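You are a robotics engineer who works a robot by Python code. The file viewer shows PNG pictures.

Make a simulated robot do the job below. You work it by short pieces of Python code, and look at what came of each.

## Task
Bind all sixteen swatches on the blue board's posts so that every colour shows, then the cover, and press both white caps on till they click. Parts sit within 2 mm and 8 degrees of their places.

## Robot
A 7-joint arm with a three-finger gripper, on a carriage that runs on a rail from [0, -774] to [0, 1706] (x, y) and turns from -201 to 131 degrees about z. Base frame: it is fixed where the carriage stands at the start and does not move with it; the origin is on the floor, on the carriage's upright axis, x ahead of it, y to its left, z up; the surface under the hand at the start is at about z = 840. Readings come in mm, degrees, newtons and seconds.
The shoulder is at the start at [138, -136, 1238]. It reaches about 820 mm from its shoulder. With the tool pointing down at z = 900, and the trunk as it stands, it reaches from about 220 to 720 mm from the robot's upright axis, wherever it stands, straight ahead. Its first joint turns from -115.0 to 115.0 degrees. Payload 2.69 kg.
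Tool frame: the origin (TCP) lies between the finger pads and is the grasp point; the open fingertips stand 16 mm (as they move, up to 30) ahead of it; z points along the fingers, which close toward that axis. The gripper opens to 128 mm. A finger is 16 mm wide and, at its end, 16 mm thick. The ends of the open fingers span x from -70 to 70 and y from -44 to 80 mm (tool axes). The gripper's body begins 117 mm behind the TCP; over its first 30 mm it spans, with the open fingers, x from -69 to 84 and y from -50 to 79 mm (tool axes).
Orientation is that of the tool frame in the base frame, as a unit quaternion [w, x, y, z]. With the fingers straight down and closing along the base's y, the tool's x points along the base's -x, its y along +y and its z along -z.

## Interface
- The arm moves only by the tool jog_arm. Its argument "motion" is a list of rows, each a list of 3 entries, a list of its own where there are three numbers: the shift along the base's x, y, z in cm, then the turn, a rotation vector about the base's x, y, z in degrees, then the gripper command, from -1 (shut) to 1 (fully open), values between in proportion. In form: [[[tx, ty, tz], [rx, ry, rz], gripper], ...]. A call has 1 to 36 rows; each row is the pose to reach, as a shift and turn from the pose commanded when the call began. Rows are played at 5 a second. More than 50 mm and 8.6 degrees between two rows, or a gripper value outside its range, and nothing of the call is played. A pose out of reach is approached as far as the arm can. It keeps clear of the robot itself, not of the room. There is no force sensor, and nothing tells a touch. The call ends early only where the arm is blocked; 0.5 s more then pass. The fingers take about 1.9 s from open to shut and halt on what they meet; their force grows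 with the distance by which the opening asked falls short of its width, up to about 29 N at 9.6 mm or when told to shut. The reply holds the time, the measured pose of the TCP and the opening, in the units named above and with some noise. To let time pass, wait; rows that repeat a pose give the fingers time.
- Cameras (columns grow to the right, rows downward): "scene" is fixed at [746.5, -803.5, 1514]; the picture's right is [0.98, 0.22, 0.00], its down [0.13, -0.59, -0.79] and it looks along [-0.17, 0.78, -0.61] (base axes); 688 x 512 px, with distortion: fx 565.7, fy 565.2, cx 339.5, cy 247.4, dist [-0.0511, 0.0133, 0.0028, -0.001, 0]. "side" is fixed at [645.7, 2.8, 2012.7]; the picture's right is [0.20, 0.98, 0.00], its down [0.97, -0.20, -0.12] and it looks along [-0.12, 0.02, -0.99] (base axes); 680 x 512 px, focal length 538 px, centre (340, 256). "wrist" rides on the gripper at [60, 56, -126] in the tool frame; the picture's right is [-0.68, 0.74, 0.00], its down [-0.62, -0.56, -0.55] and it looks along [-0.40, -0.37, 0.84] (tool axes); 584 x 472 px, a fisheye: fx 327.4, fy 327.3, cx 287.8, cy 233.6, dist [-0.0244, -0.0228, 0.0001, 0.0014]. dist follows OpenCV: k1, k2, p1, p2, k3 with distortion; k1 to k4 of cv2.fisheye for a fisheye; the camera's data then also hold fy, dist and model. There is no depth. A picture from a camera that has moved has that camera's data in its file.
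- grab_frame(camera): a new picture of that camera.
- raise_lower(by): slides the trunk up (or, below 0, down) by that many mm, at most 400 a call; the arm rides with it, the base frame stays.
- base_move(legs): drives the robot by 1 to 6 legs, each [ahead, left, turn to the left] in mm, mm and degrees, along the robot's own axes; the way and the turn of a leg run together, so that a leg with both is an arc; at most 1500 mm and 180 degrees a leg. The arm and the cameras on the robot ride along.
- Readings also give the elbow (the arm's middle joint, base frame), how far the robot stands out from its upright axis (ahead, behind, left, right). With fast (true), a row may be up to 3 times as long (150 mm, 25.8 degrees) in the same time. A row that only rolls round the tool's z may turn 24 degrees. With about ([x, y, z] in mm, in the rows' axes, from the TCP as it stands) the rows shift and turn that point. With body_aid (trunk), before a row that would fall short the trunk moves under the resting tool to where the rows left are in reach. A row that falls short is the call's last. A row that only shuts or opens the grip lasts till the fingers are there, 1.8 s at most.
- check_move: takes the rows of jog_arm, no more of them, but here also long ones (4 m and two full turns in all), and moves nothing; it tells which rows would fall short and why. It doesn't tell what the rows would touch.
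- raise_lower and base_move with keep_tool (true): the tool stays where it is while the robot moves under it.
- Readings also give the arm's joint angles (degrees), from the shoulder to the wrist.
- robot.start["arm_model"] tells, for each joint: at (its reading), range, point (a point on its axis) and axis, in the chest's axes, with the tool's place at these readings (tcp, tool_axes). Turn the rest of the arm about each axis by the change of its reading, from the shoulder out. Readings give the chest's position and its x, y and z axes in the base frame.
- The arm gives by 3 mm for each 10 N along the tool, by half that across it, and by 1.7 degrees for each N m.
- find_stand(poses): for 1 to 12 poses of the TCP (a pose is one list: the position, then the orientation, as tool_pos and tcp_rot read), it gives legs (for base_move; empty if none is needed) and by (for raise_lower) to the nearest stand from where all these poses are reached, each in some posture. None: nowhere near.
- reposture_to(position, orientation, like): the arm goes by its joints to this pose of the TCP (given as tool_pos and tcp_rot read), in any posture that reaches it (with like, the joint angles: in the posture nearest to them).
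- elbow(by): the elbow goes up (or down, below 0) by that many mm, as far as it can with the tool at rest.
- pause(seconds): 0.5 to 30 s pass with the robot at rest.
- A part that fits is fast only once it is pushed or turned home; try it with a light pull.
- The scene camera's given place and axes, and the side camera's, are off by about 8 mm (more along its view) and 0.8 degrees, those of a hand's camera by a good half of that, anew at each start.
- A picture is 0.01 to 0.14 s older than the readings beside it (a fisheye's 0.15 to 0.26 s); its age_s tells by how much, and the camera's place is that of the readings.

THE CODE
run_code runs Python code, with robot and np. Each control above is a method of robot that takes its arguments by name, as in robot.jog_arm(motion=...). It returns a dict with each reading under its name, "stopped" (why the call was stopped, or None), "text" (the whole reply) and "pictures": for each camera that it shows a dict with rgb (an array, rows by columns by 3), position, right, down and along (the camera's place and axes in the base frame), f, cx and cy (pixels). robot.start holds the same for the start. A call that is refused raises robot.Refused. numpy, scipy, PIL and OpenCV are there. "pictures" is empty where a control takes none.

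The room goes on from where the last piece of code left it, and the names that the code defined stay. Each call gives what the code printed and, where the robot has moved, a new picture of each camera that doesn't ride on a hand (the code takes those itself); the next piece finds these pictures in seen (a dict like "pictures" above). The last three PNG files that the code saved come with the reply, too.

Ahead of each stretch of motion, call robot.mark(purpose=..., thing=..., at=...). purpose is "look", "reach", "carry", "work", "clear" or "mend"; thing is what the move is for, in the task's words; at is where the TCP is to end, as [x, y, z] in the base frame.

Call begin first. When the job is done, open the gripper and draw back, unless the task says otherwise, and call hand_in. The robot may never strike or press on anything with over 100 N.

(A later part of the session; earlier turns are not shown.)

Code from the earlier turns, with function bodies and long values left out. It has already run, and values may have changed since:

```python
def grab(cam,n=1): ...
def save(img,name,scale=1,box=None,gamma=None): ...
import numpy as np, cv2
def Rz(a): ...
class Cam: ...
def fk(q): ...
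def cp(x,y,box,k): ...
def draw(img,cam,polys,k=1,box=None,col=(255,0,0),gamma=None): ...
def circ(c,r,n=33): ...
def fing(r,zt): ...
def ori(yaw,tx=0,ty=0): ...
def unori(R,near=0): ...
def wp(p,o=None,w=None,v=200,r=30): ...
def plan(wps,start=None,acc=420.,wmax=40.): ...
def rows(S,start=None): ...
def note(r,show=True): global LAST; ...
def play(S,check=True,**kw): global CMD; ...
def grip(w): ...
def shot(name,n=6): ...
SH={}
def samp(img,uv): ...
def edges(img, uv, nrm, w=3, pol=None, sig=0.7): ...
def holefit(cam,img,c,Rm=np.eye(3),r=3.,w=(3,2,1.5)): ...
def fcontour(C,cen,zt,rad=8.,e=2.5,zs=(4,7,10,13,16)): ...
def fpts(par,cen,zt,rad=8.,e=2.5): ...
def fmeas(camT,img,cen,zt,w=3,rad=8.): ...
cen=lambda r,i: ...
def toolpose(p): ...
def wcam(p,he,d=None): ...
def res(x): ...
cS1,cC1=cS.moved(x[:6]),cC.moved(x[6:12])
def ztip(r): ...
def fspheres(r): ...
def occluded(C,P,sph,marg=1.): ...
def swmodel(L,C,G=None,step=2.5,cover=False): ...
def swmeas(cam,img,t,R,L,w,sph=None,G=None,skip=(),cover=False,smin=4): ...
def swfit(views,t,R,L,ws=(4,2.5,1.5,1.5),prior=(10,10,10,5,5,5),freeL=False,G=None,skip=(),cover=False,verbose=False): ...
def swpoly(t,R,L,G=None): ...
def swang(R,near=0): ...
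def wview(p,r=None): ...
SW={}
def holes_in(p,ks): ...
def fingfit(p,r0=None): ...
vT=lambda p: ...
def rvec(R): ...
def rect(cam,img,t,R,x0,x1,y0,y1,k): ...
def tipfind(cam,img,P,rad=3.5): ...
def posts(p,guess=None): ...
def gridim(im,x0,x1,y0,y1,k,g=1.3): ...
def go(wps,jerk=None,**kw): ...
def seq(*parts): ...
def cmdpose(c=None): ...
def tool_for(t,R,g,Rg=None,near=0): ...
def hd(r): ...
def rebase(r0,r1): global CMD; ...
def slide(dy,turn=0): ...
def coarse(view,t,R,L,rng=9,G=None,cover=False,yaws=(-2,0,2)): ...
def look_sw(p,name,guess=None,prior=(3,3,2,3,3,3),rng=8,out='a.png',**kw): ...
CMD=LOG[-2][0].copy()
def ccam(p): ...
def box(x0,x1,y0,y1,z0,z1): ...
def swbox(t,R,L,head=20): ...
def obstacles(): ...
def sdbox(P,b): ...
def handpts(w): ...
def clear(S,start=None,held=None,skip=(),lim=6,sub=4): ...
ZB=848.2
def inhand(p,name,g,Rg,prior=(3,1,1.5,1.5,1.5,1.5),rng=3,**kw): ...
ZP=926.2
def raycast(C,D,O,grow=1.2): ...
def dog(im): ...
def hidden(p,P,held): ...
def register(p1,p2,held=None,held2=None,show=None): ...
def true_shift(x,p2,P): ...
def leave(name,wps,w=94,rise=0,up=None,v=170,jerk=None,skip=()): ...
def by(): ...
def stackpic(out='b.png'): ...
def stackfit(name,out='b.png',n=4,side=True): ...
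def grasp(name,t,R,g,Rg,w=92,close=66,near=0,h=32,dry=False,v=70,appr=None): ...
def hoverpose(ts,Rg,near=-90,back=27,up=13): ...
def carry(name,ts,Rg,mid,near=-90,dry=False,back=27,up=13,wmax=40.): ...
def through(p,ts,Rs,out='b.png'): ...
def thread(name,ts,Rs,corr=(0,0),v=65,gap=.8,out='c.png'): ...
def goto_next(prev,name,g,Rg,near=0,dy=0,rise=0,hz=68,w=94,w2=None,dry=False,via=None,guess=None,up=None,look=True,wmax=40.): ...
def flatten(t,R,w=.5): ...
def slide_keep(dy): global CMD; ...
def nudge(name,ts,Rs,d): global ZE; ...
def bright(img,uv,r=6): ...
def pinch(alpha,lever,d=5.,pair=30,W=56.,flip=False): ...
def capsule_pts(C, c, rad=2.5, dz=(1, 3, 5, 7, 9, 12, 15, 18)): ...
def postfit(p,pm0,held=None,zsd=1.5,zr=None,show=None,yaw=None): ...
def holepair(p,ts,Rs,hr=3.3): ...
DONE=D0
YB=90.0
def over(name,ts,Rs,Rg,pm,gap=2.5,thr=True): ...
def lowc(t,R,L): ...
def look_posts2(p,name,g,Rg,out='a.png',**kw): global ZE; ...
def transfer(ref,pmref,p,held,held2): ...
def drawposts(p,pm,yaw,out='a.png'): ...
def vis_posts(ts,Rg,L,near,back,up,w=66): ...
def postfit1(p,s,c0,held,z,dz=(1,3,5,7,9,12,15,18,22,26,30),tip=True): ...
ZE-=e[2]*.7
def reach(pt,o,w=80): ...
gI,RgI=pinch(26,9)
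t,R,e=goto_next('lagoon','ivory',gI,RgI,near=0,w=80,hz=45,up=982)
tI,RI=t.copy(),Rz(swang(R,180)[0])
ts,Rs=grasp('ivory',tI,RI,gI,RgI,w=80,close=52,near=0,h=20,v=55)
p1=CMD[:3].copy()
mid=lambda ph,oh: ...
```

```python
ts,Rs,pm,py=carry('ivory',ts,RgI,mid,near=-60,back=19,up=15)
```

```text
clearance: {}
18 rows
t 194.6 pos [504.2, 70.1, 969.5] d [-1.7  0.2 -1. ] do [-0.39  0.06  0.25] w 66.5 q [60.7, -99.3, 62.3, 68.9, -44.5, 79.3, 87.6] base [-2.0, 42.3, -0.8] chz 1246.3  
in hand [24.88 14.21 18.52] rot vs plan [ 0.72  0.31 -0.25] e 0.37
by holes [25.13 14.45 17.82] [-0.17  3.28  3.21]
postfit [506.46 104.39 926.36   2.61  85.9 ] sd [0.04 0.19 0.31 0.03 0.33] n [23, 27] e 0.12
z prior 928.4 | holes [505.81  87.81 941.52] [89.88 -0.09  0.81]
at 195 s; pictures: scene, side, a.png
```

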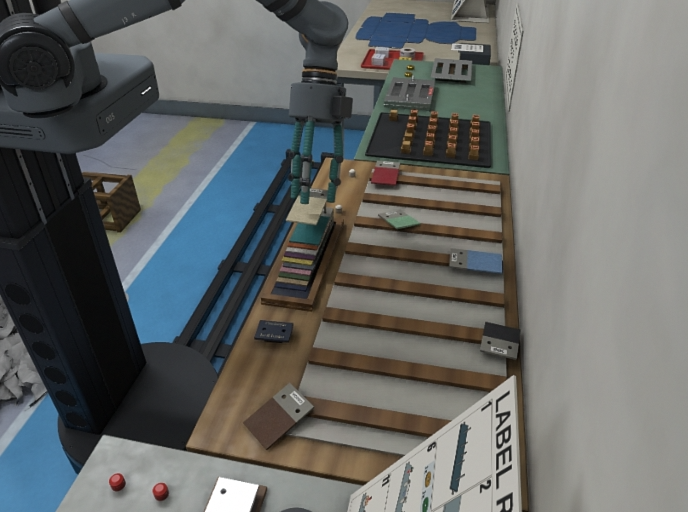

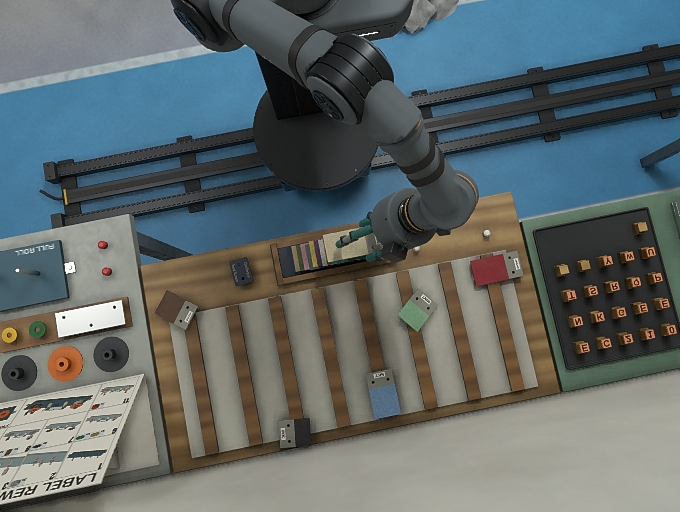

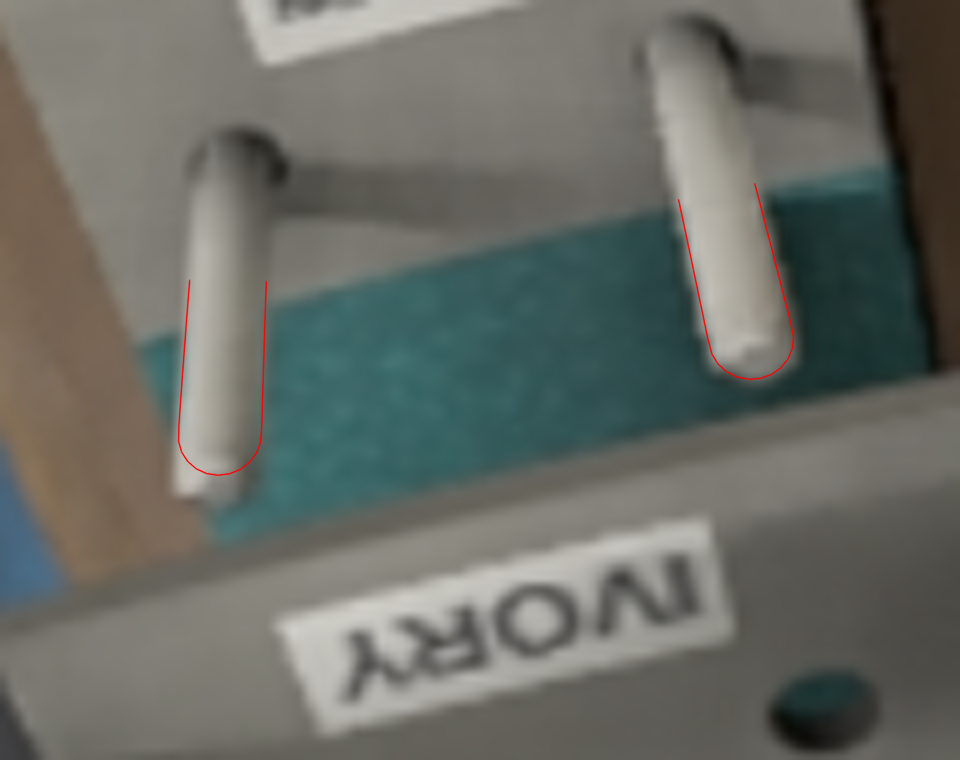

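```python
W=SH['ivory_p']; c=ccam(W)
m=c.proj(pm).astype(int); off=np.array([m[0]-60,m[1]-50])-.5+.5/8
for z in (924.5,926,927.5):
    print(z,c.onz(np.array([214,462])/8+off,z).round(1),c.onz(np.array([752,340])/8+off,z).round(1))
for z in (887,888.5,890):
    print(z,c.onz(np.array([238,172])/8+off,z).round(1),c.onz(np.array([687,58])/8+off,z).round(1))
for p0 in ([506.4,105,928.4],[506.4,104,928.4],[506.4,104.5,927.5]):
    pm2,py2=postfit(W,np.array(p0),(ts,Rs,115),zr=928.4,show='a.png')
save(W['avg'],'b.png',20,(m[0]-48,m[1]-10,m[0]+0,m[1]+25),gamma=1.)
```

```text
924.5 [489.7 104.1 924.5] [522.5 103.5 924.5]
926 [490.1 105.1 926. ] [522.5 104.6 926. ]
927.5 [490.5 106.1 927.5] [522.5 105.6 927.5]
887 [490.  103.3 887. ] [522.6 103.7 887. ]
888.5 [490.3 104.1 888.5] [522.6 104.4 888.5]
890 [490.6 104.9 890. ] [522.6 105.2 890. ]
postfit [506.46 104.39 926.36   2.61  85.9 ] sd [0.04 0.19 0.31 0.03 0.33] n [23, 27] e 0.12
postfit [506.42 105.13 928.7    2.59  89.25] sd [0.04 0.19 0.3  0.03 0.32] n [24, 27] e 0.17
postfit [506.46 104.39 926.35   2.61  85.89] sd [0.04 0.19 0.31 0.03 0.33] n [23, 27] e 0.12
at 195 s; pictures: a.png, b.png
```

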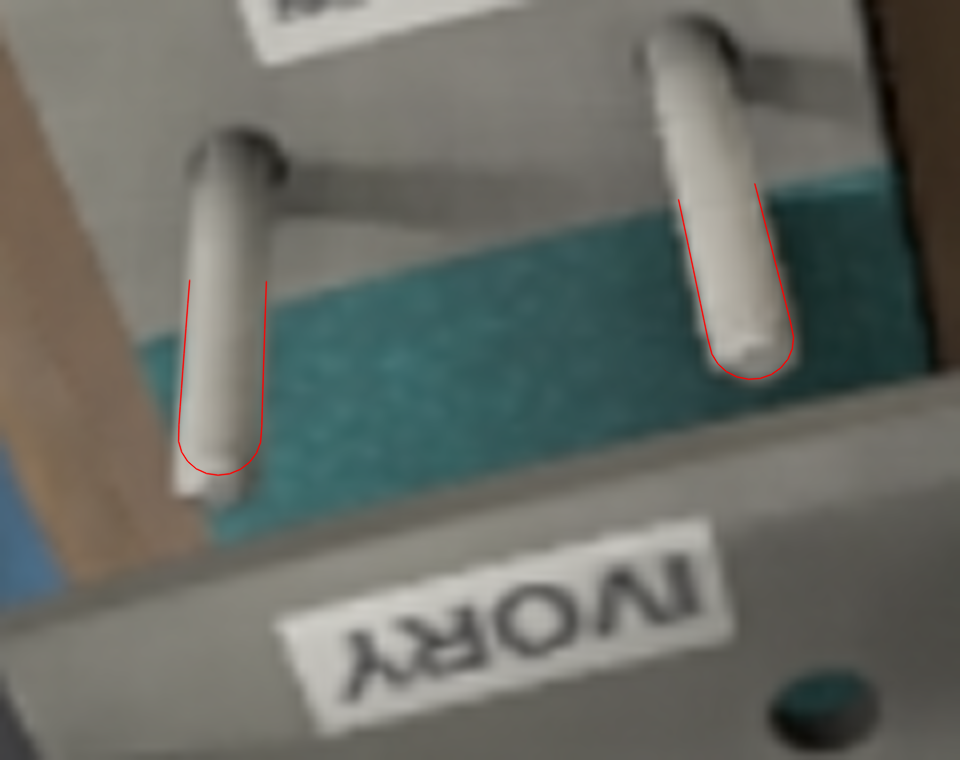

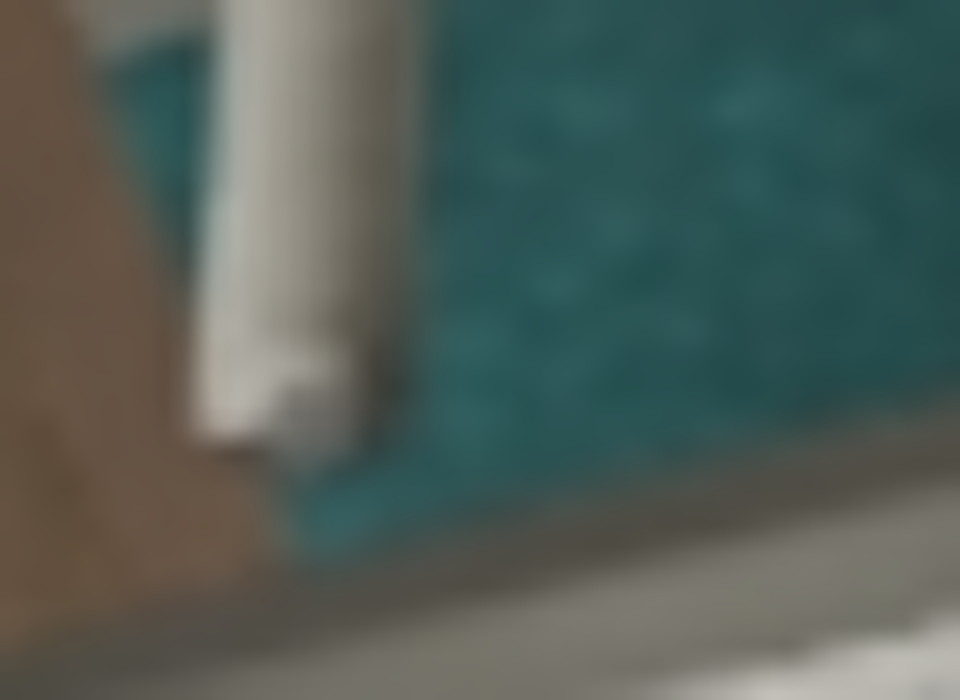

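```python
def place(name,ts,Rs,Rg,pm,py=90.,v=55):
    global ZE
    ZE=pm[2]; t,R=cmdpose(); dyaw=swang(R@Rs,90)[0]-swang(R@Rg,90)[0]+.5*(90-py)
    robot.mark(purpose='carry',thing=name+(' swatch' if name!='cover' else ''),at=[float(a) for a in tool_for(np.r_[pm[:2],ZB+4*len(DONE)+7],Rz(YB),ts,Rg,CMD[3])[0]])
    e=over(name,ts,Rs,Rg@Rz(dyaw),pm,thr=False)
    if np.hypot(*e[:2])<1.9:
        ZE-=e[2]*.7; return e,thread(name,ts,Rs,(-e[0],-e[1]),v=v)
    print('error large, not threaded'); return e,None
e,sl=place('ivory',ts,Rs,RgI,np.array([506.42,105.13,928.7]),89.25)
```

```text
step [ 0.5 17.3 -6.3]
t 195.9 pos [505.5, 87.6, 962.7] d [-0.9  0.4 -1.5] do [ 0.02  0.05 -0.16] w 66.5 q [57.7, -98.1, 63.8, 67.1, -44.2, 80.2, 88.4] base [-2.0, 42.3, -0.8] chz 1246.3  
hand off by [ 0.33 -0.83 -0.3 ] turn [-0.13 -0.01  0.19] 11780
t 197.6 pos [504.1, 87.2, 927.4] d [-2.  -0.8 -1.3] do [-0.14 -0.12 -0.43] w 66.5 q [59.4, -99.8, 70.0, 63.5, -43.7, 77.0, 91.0] base [-2.0, 42.3, -0.8] chz 1250.2  
in hand [24.75 14.19 18.7 ] rot vs plan [-0.02 -0.09  0.02] e 0.44
slip [-0.3 -0.1  0.5]
at 198 s; pictures: scene, side, b.png, c.png
```

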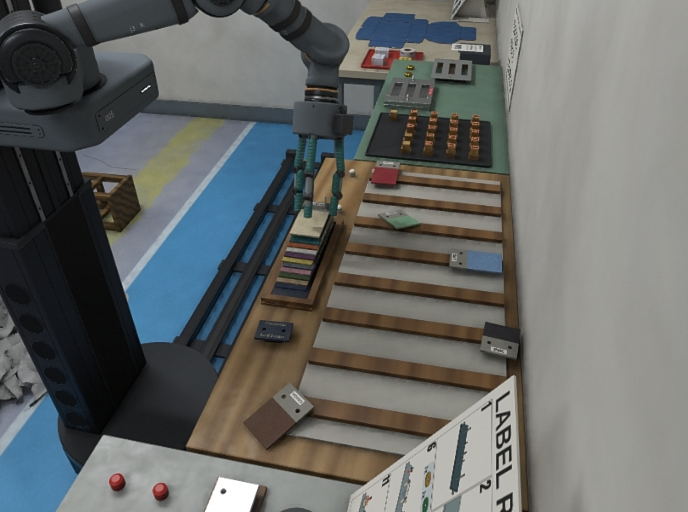

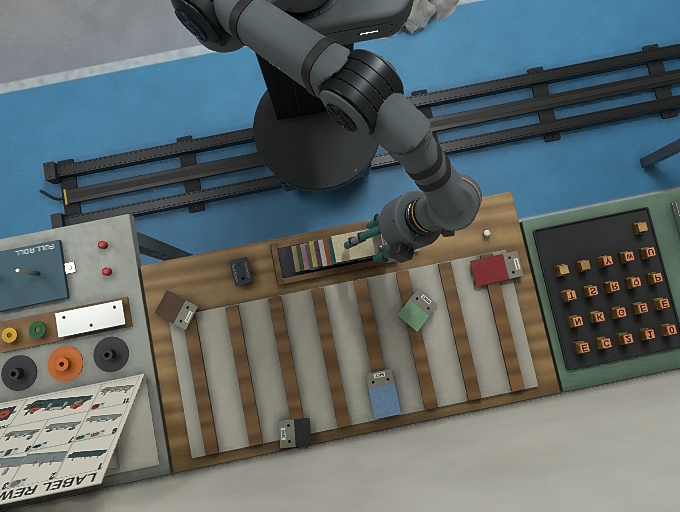

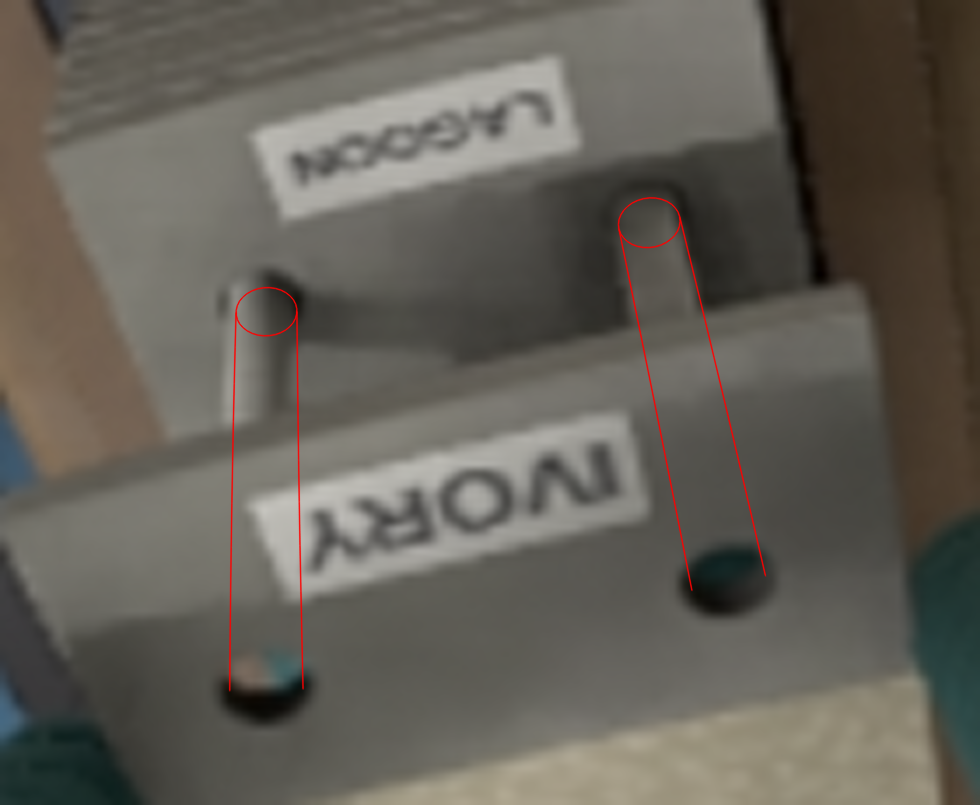

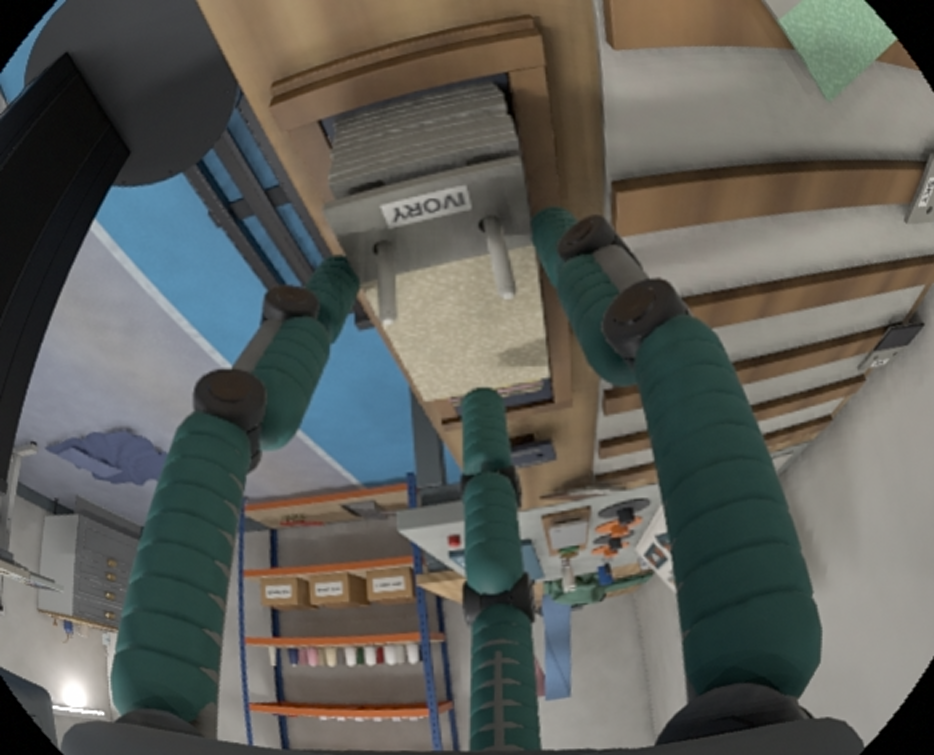

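```python
S_=grab('side',4); C_=grab('scene',4)
print(cS1.onz(np.array([[533,232.],[548,290],[521,221]]),860).round(0))
o=swfit([(cS1,S_['avg'],None),(cC1,C_['avg'],None)],*SW['cherry'],105,ws=(3,2,1.5,1.2),prior=(4,4,2,3,3,3)); print(o[0].round(1),swang(o[1],90),o[3])
gH,RgH=pinch(22,9,pair=-90,flip=True); pt,oo=tool_for(*SW['cherry'],gH,RgH,0); print(pt,oo,reach(pt,oo)[:200])
save(draw(S_['avg'],cS1,swpoly(o[0],o[1],105),8,(440,215,560,320)),'a.png'); save(C_['avg'],'b.png',10,(345,135,435,205))
goto_next('ivory','cherry',gH,RgH,near=0,w=80,hz=45,up=982,dry=True)
```

```text
[[551. 444. 860.]
 [680. 445. 860.]
 [522. 424. 860.]]
[610.1 381.4 856.9] [91.31 -2.38 -0.43] 0.2761505654410986
[609.2670782  382.48660866 885.35920349] [ 1.33       21.99407305  0.51063748] every row is in reach
clearance: {}
16 rows; target [609.3 382.5 885.4] [ 1.3 22.   0.5]
every row is in reach
at 198 s; pictures: scene, side, a.png, b.png
```

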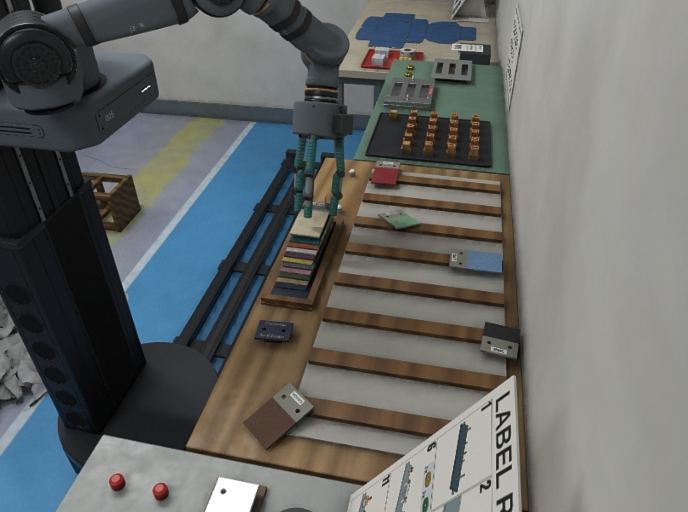

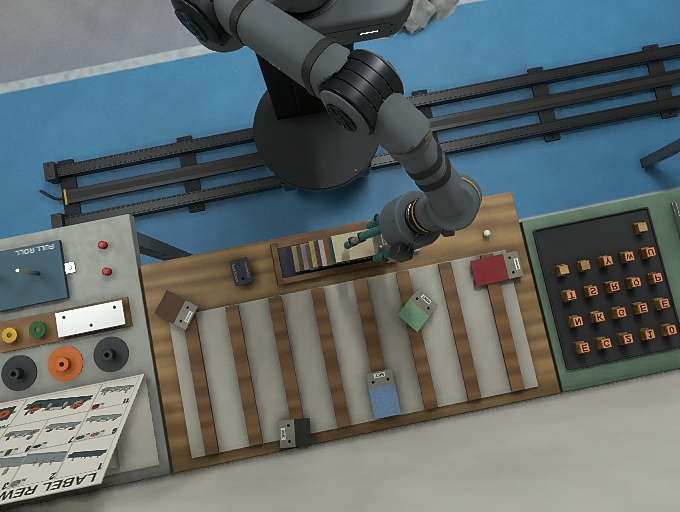

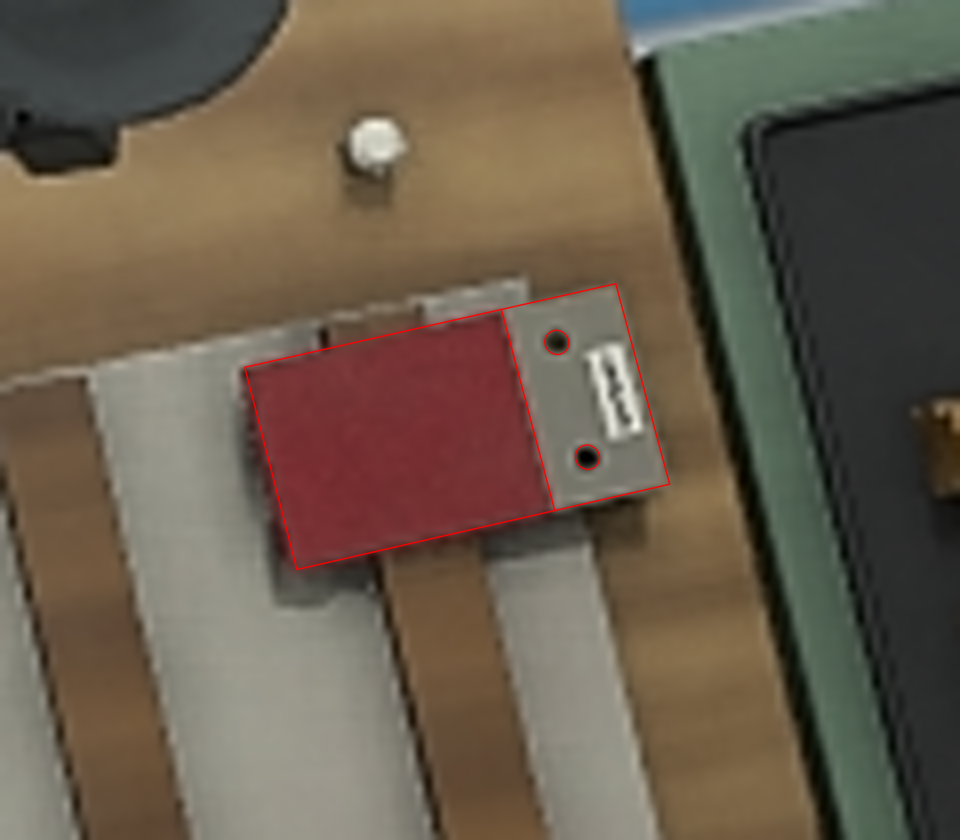

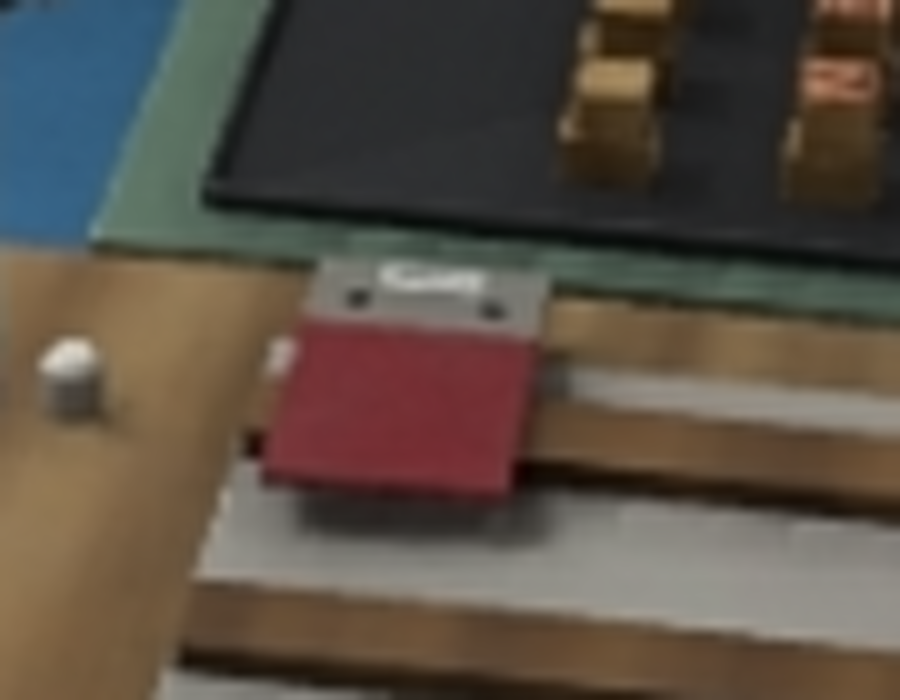

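```python
t,R,e=goto_next('ivory','cherry',gH,RgH,near=0,w=80,hz=40,up=984)
o=stackfit('ivory',side=False)
```

```text
clearance: {}
16 rows; target [609.3 382.5 885.4] [ 1.3 22.   0.5]
t 198.1 pos [504.1, 87.2, 927.2] d [-2.  -0.8 -1.5] do [-0.4   0.03 -0.32] w 80.0 q [59.3, -99.6, 70.0, 63.5, -43.7, 77.2, 91.1] base [-2.0, 42.3, -0.8] chz 1250.1  
t 201.5 pos [608.7, 368.3, 924.0] d [-0.9  0.8  1.6] do [-0.4 -0.1 -0.1] w 80.0 q [30.2, -66.7, 81.7, 34.6, 6.0, 62.1, 6.0] base [-2.0, 42.3, -0.8] chz 1247.8  
cherry seen [610.58 381.87 854.7 ] [91.25 -1.13 -0.41] moved [ 1.3  0.4 -2.6] e 0.21
ivory on stack [500.9 106.3 892.2] [91.08 -2.03  0.  ] expected z 892.2 e 0.19
at 201 s; pictures: scene, side, a.png, b.png
```

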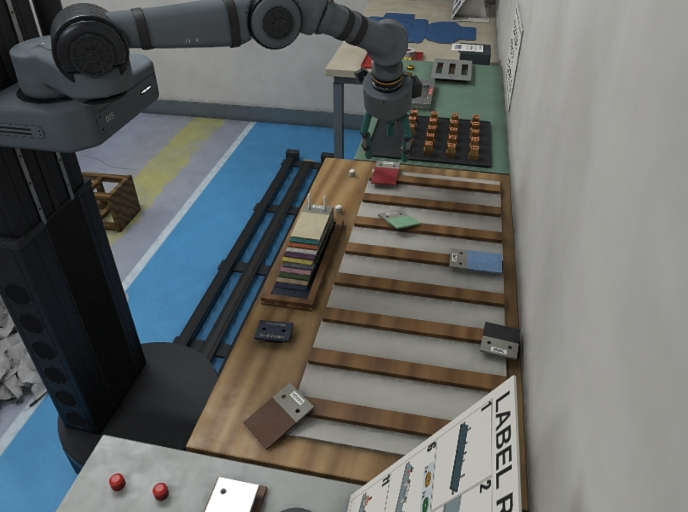

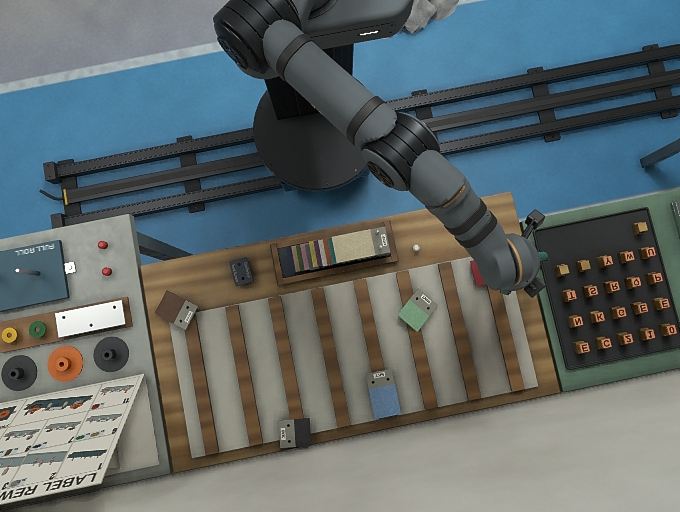

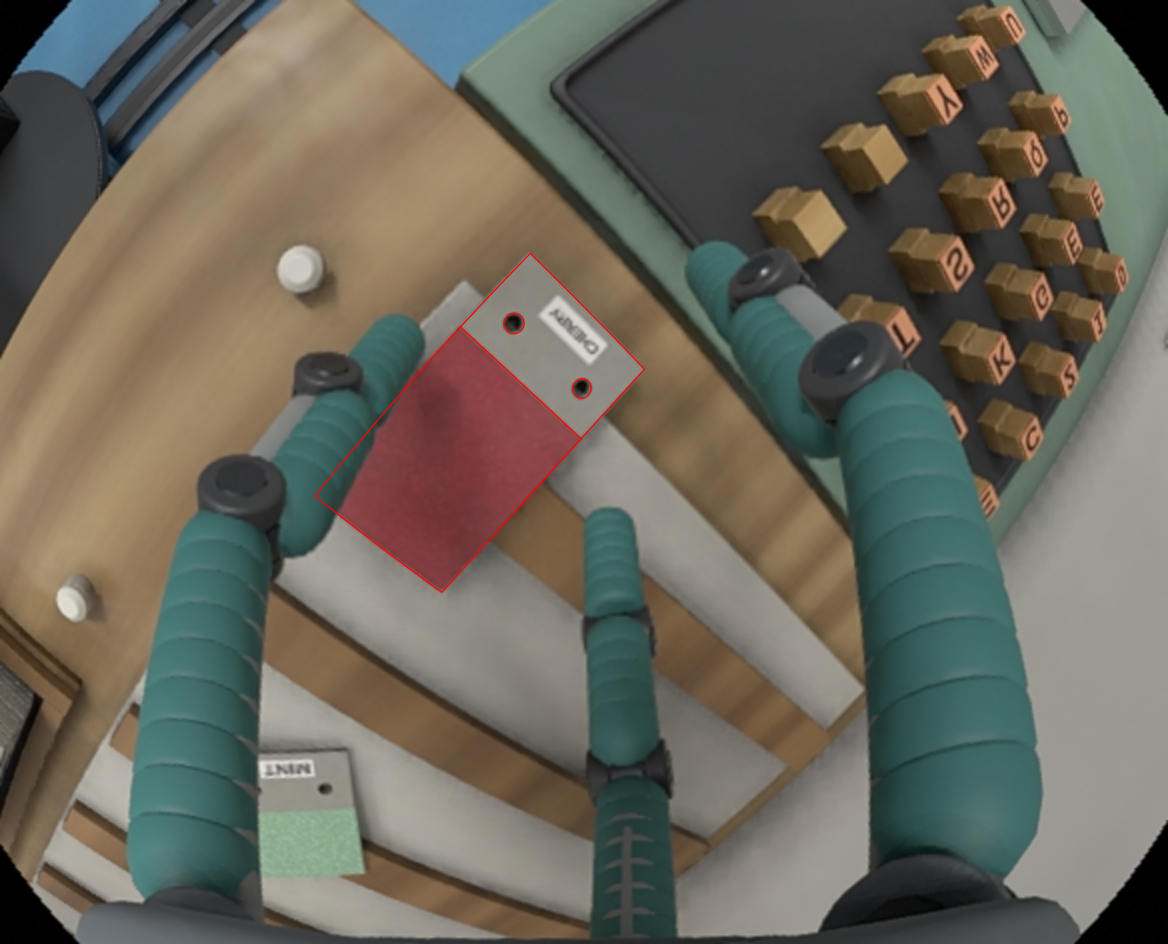

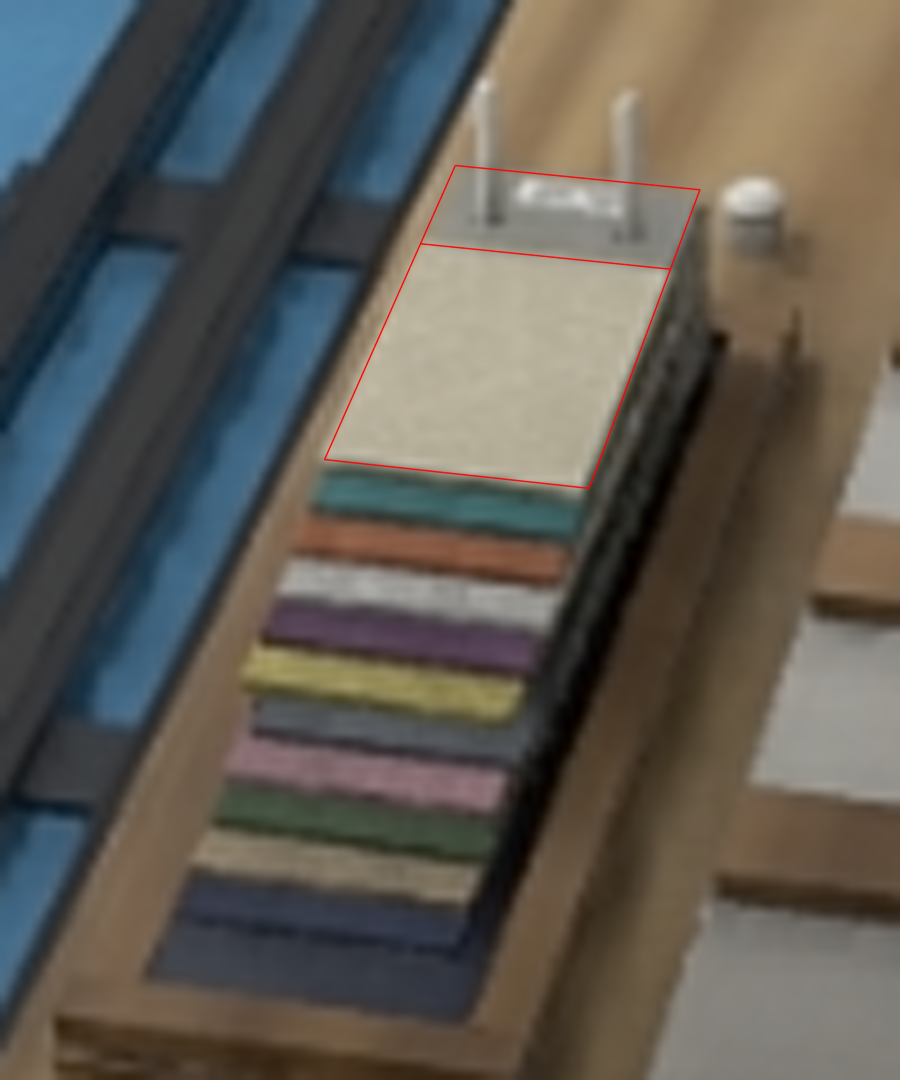

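```python
tH,RH=t.copy(),Rz(swang(R,90)[0]); tH[2]=855.7
ts,Rs=grasp('cherry',tH,RH,gH,RgH,w=80,close=52,near=0,h=18,v=55); print(gH)
for back in (24,27,30,33): print(back,[vis_posts(ts,RgH,105,0,back,up) for up in (10,14,17)])
p1=CMD[:3].copy()
mid=lambda ph,oh:[wp(p1+[-3,-12,60],v=130,r=40),wp(ph+[25,45,12],oh,v=220,r=35)]
S=carry('cherry',ts,RgH,mid,near=0,dry=True,back=29,up=14)
```

```text
clearance: {'cherry': (5.6, 'f3', 3), 'mat': (3.2, 'f3', 3)}
grasp at [610.6 382.9 883.8] [ 1.3 22.   0.5]
t 207.7 pos [610.0, 381.5, 883.9] d [-0.6 -1.4  0.1] do [-0.43 -0.1   0.02] w 65.2 q [24.3, -61.3, 87.4, 31.8, 7.9, 58.7, 6.1] base [-2.0, 42.3, -0.8] chz 1247.8  
in hand [ -0.48 -11.21  24.75] rot vs plan [ 1.09 -1.22  0.38] e 0.25
[  0.         -11.49074181  25.62026477]
24 [['SSSS', 'SSSS'], ['SSSS', 'SSSS'], ['SSSS', 'SSSS']]
27 [['....', '....'], ['....', '....'], ['...S', '...S']]
30 [['....', '....'], ['....', '....'], ['....', '....']]
33 [['....', '....'], ['....', '....'], ['....', '....']]
clearance: {}
14 rows
every row is in reach
at 209 s; pictures: scene, side, c.png
```

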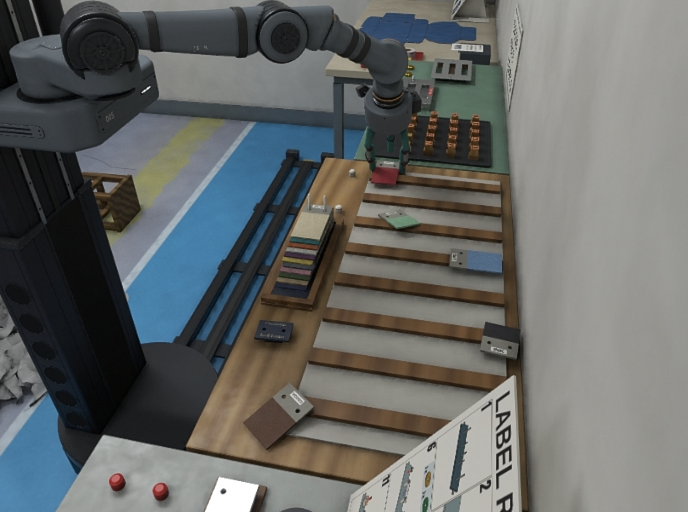

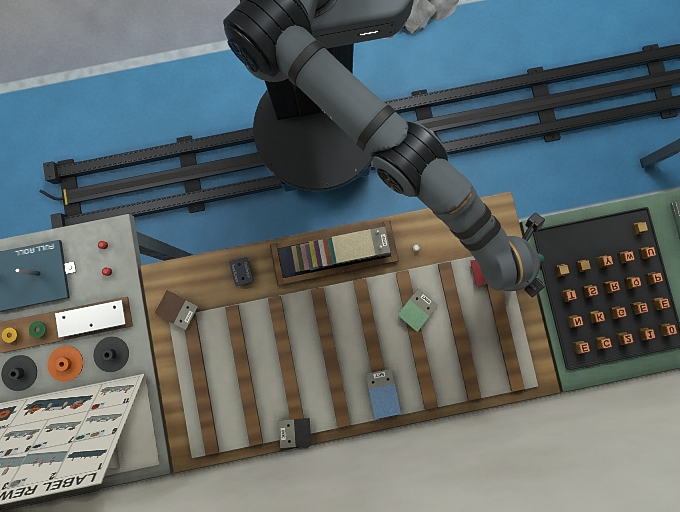

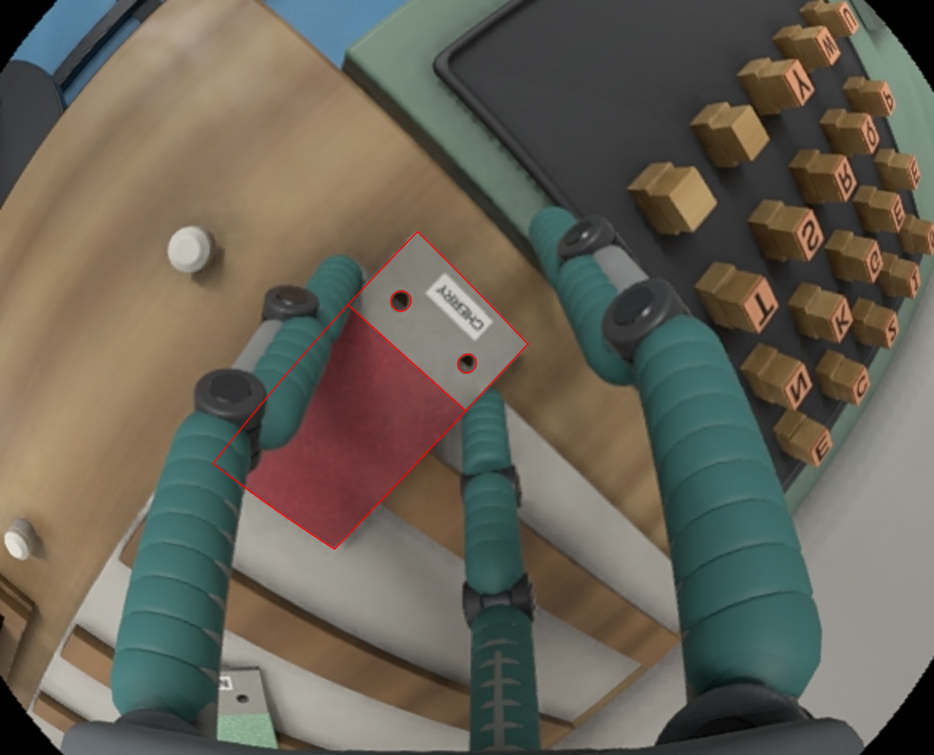

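```python
ts,Rs,pm,py=carry('cherry',ts,RgH,mid,near=0,back=28,up=14)
W=SH['cherry_p']; zr=ZP+1.5-.7*(W['read']['tool_pos'][2]-W['cmd'][2]); d=np.array(W['read']['tool_pos'])-W['cmd'][:3]
b=postfit1(W,-1,np.array([521.8,106.6])-.7*d[:2],None,zr,dz=(1,3,5,7,9,12,15,18,22,26)); print('post B',b,zr); pm1=np.r_[b-[16,0],zr]; drawposts(W,pm1,90,'b.png')
```

```text
clearance: {}
14 rows
t 212.8 pos [505.4, 78.5, 967.0] d [ 0.1 -0.9 -0.3] do [-0.23  0.37  0.3 ] w 65.2 q [94.1, -105.5, 61.3, 69.5, 14.3, 57.4, -23.9] base [-2.0, 42.3, -0.8] chz 1244.9  
in hand [ -0.64 -11.13  24.6 ] rot vs plan [ 1.09 -0.43  0.77] e 0.22
by holes [ -1.42 -11.89  26.55] [-0.25  3.32  3.17]
postfit [508.21 108.17 923.35   1.99  88.03] sd [0.38 0.2  1.03 0.06 0.23] n [22, 26] e 0.27
z prior 927.9 | holes [506.35  78.33 939.32] [89.13 -1.09 -0.1 ]
post B [521.95949254 106.23208345] 927.9393098405947
at 214 s; pictures: scene, side, a.png, b.png
```

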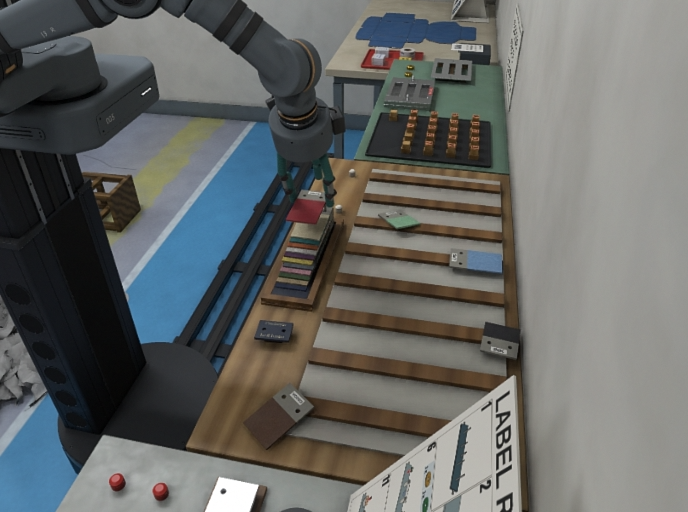

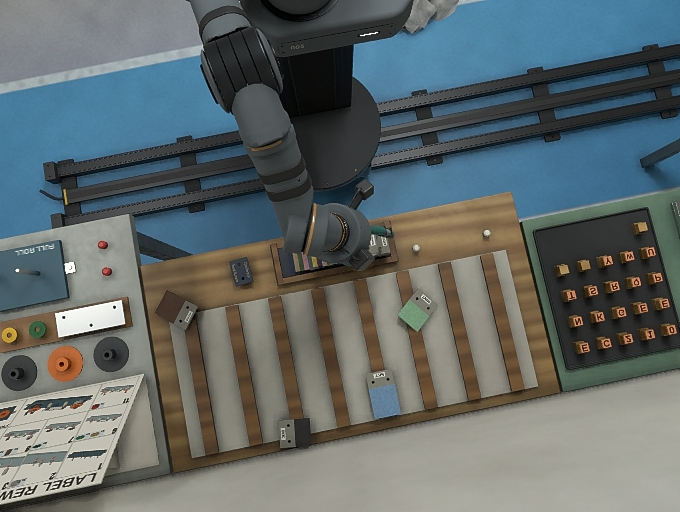

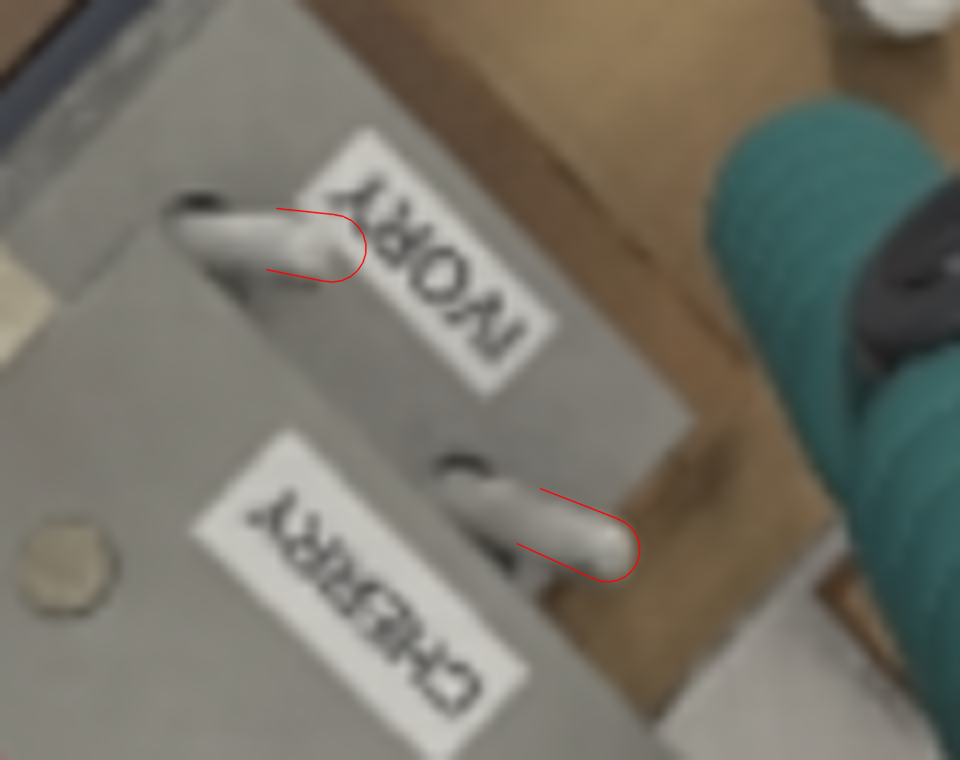

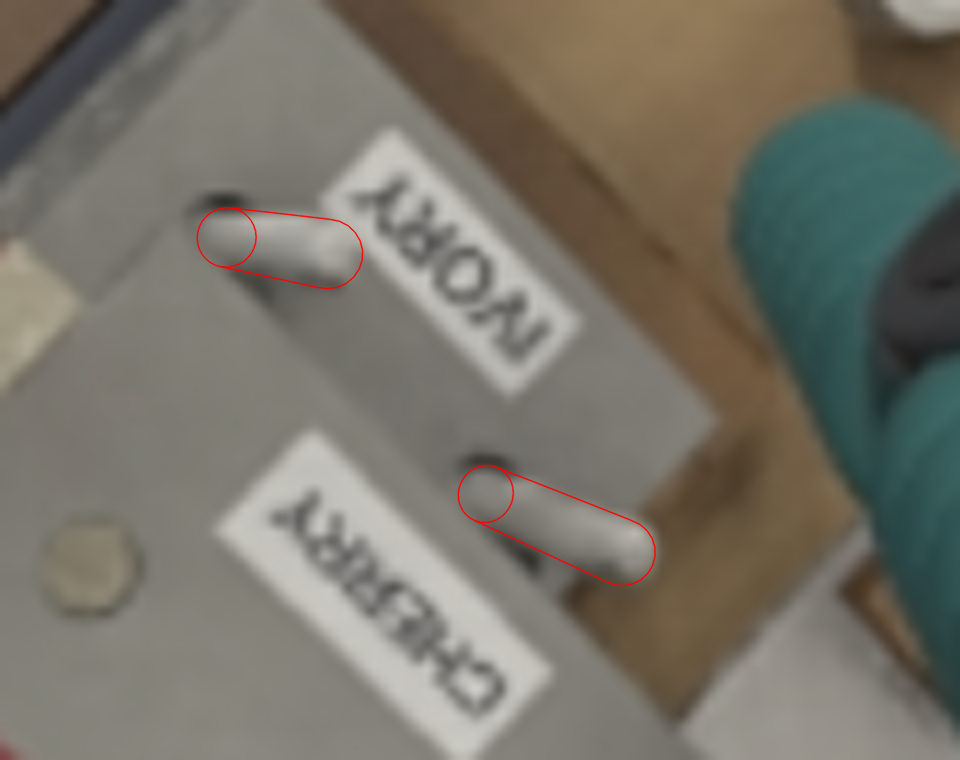

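```python
ts=np.array([-.72,-11.2,24.8])
e,sl=place('cherry',ts,Rs,RgH,pm1,90.)
```

```text
step [-0.1 27.9 -5.7]
t 215.5 pos [504.4, 105.0, 962.6] d [-0.8 -2.3  1. ] do [-0.64  0.26  0.17] w 65.2 q [94.7, -109.1, 64.5, 65.7, 14.4, 56.8, -21.1] base [-2.0, 42.3, -0.8] chz 1253.6  
hand off by [-1.6  -1.35  0.17] turn [ 0.   -0.17 -0.4 ] 2188
error large, not threaded
at 216 s; pictures: scene, side, b.png
```

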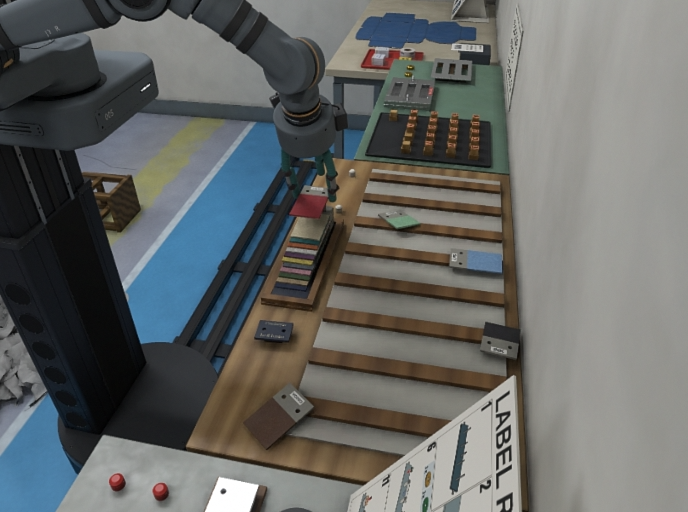

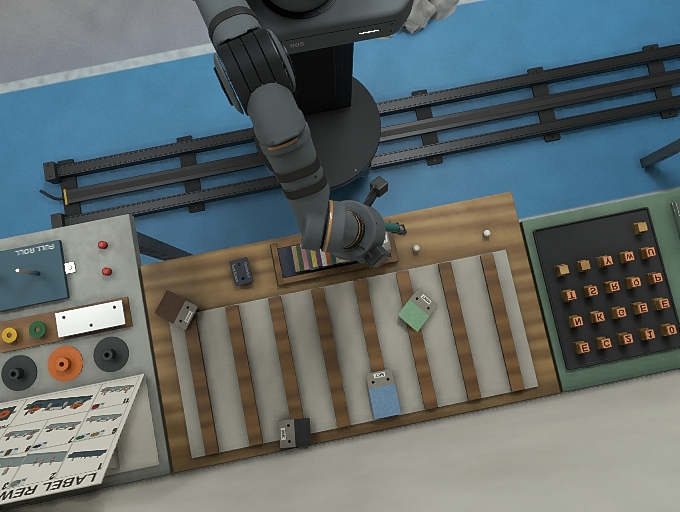

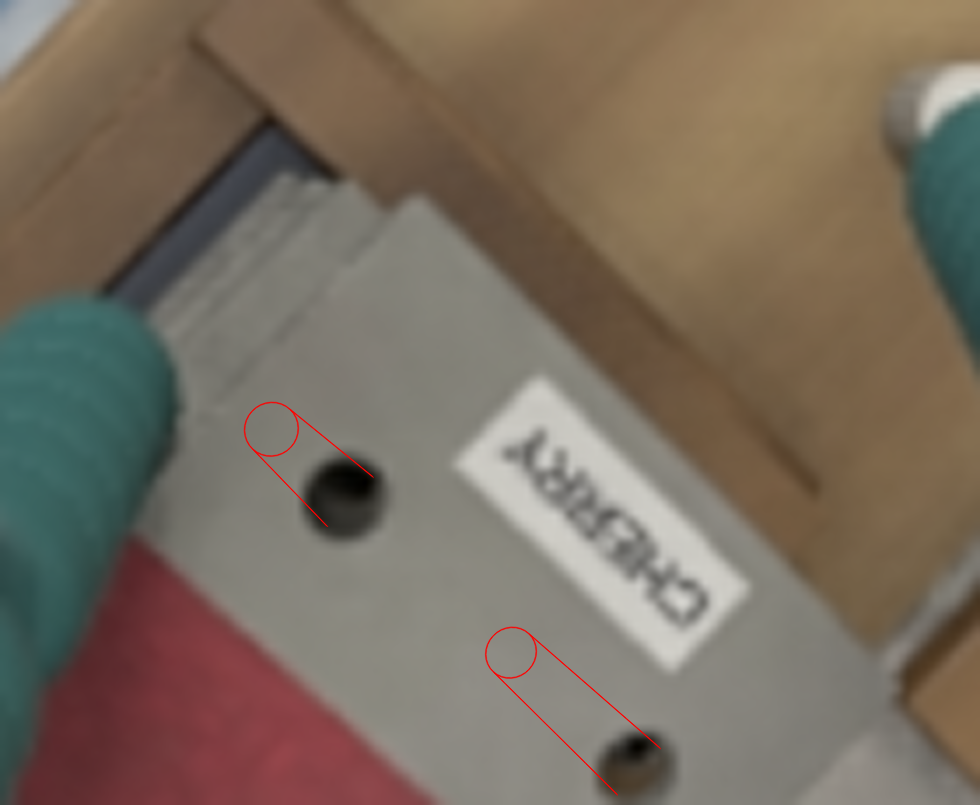

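```python
rest=nudge('cherry',ts,Rs,[1.6,1.35,-.6])
if np.hypot(*rest[:2])<1.6: sl=thread('cherry',ts,Rs,rest[:2]*.8,v=55)
```

```text
t 219.3 pos [506.2, 107.7, 960.4] d [-0.6 -1.  -0.6] do [-0.75  0.26  0.15] w 65.2 q [94.0, -108.8, 64.8, 65.3, 14.4, 56.8, -20.8] base [-2.0, 42.3, -0.8] chz 1253.6  
hand off by [-1.2  -0.44 -0.4 ] turn [-0.02 -0.17 -0.43] -> posts minus holes [  1.85   1.03 -10.08]
at 220 s; pictures: scene, side, b.png
```

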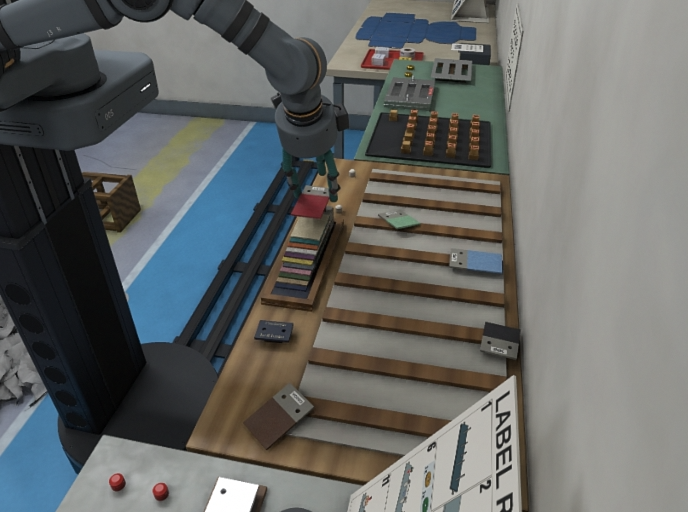

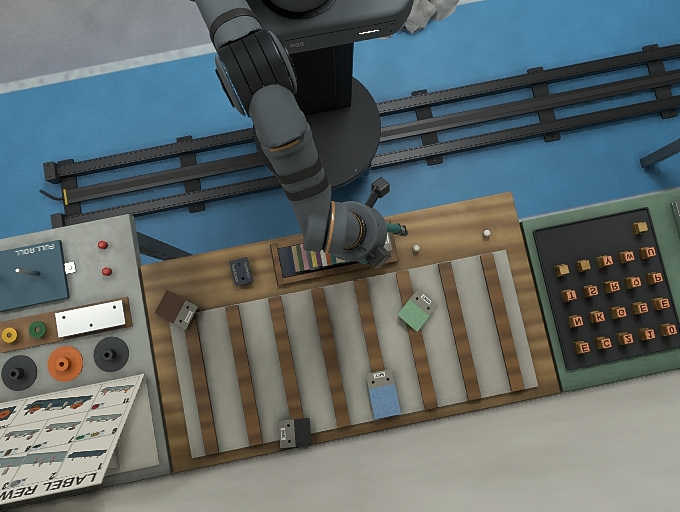

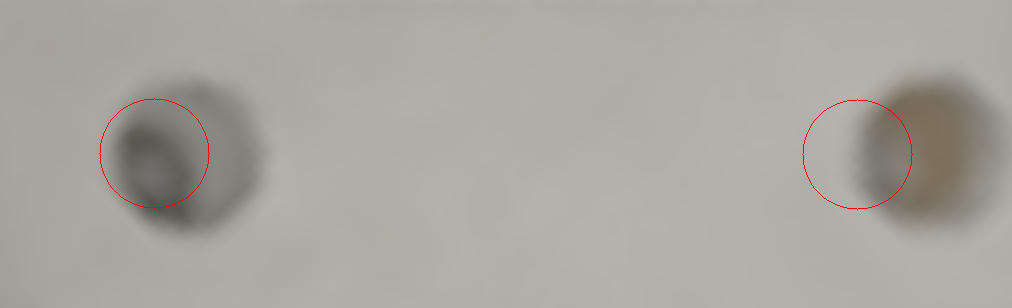

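```python
rest2=rest+pm1-pm; pm=pm1; print(rest2,ZE)
sl=thread('cherry',ts,Rs,rest2[:2]*.7,v=55)
```

```text
[-0.40133325 -0.91052237 -5.49815249] 928.3411573508233
t 222.1 pos [506.3, 106.0, 931.9] d [-0.2 -2.   0.7] do [-0.75  0.26  0.15] w 65.2 q [93.8, -108.4, 68.7, 64.5, 16.8, 53.7, -22.1] base [-2.0, 42.3, -0.8] chz 1253.6  
in hand [ -0.35 -11.12  24.63] rot vs plan [-0.07 -0.86 -0.43] e 0.13
slip [ 0.4  0.1 -0.2]
at 223 s; pictures: scene, side, c.png
```

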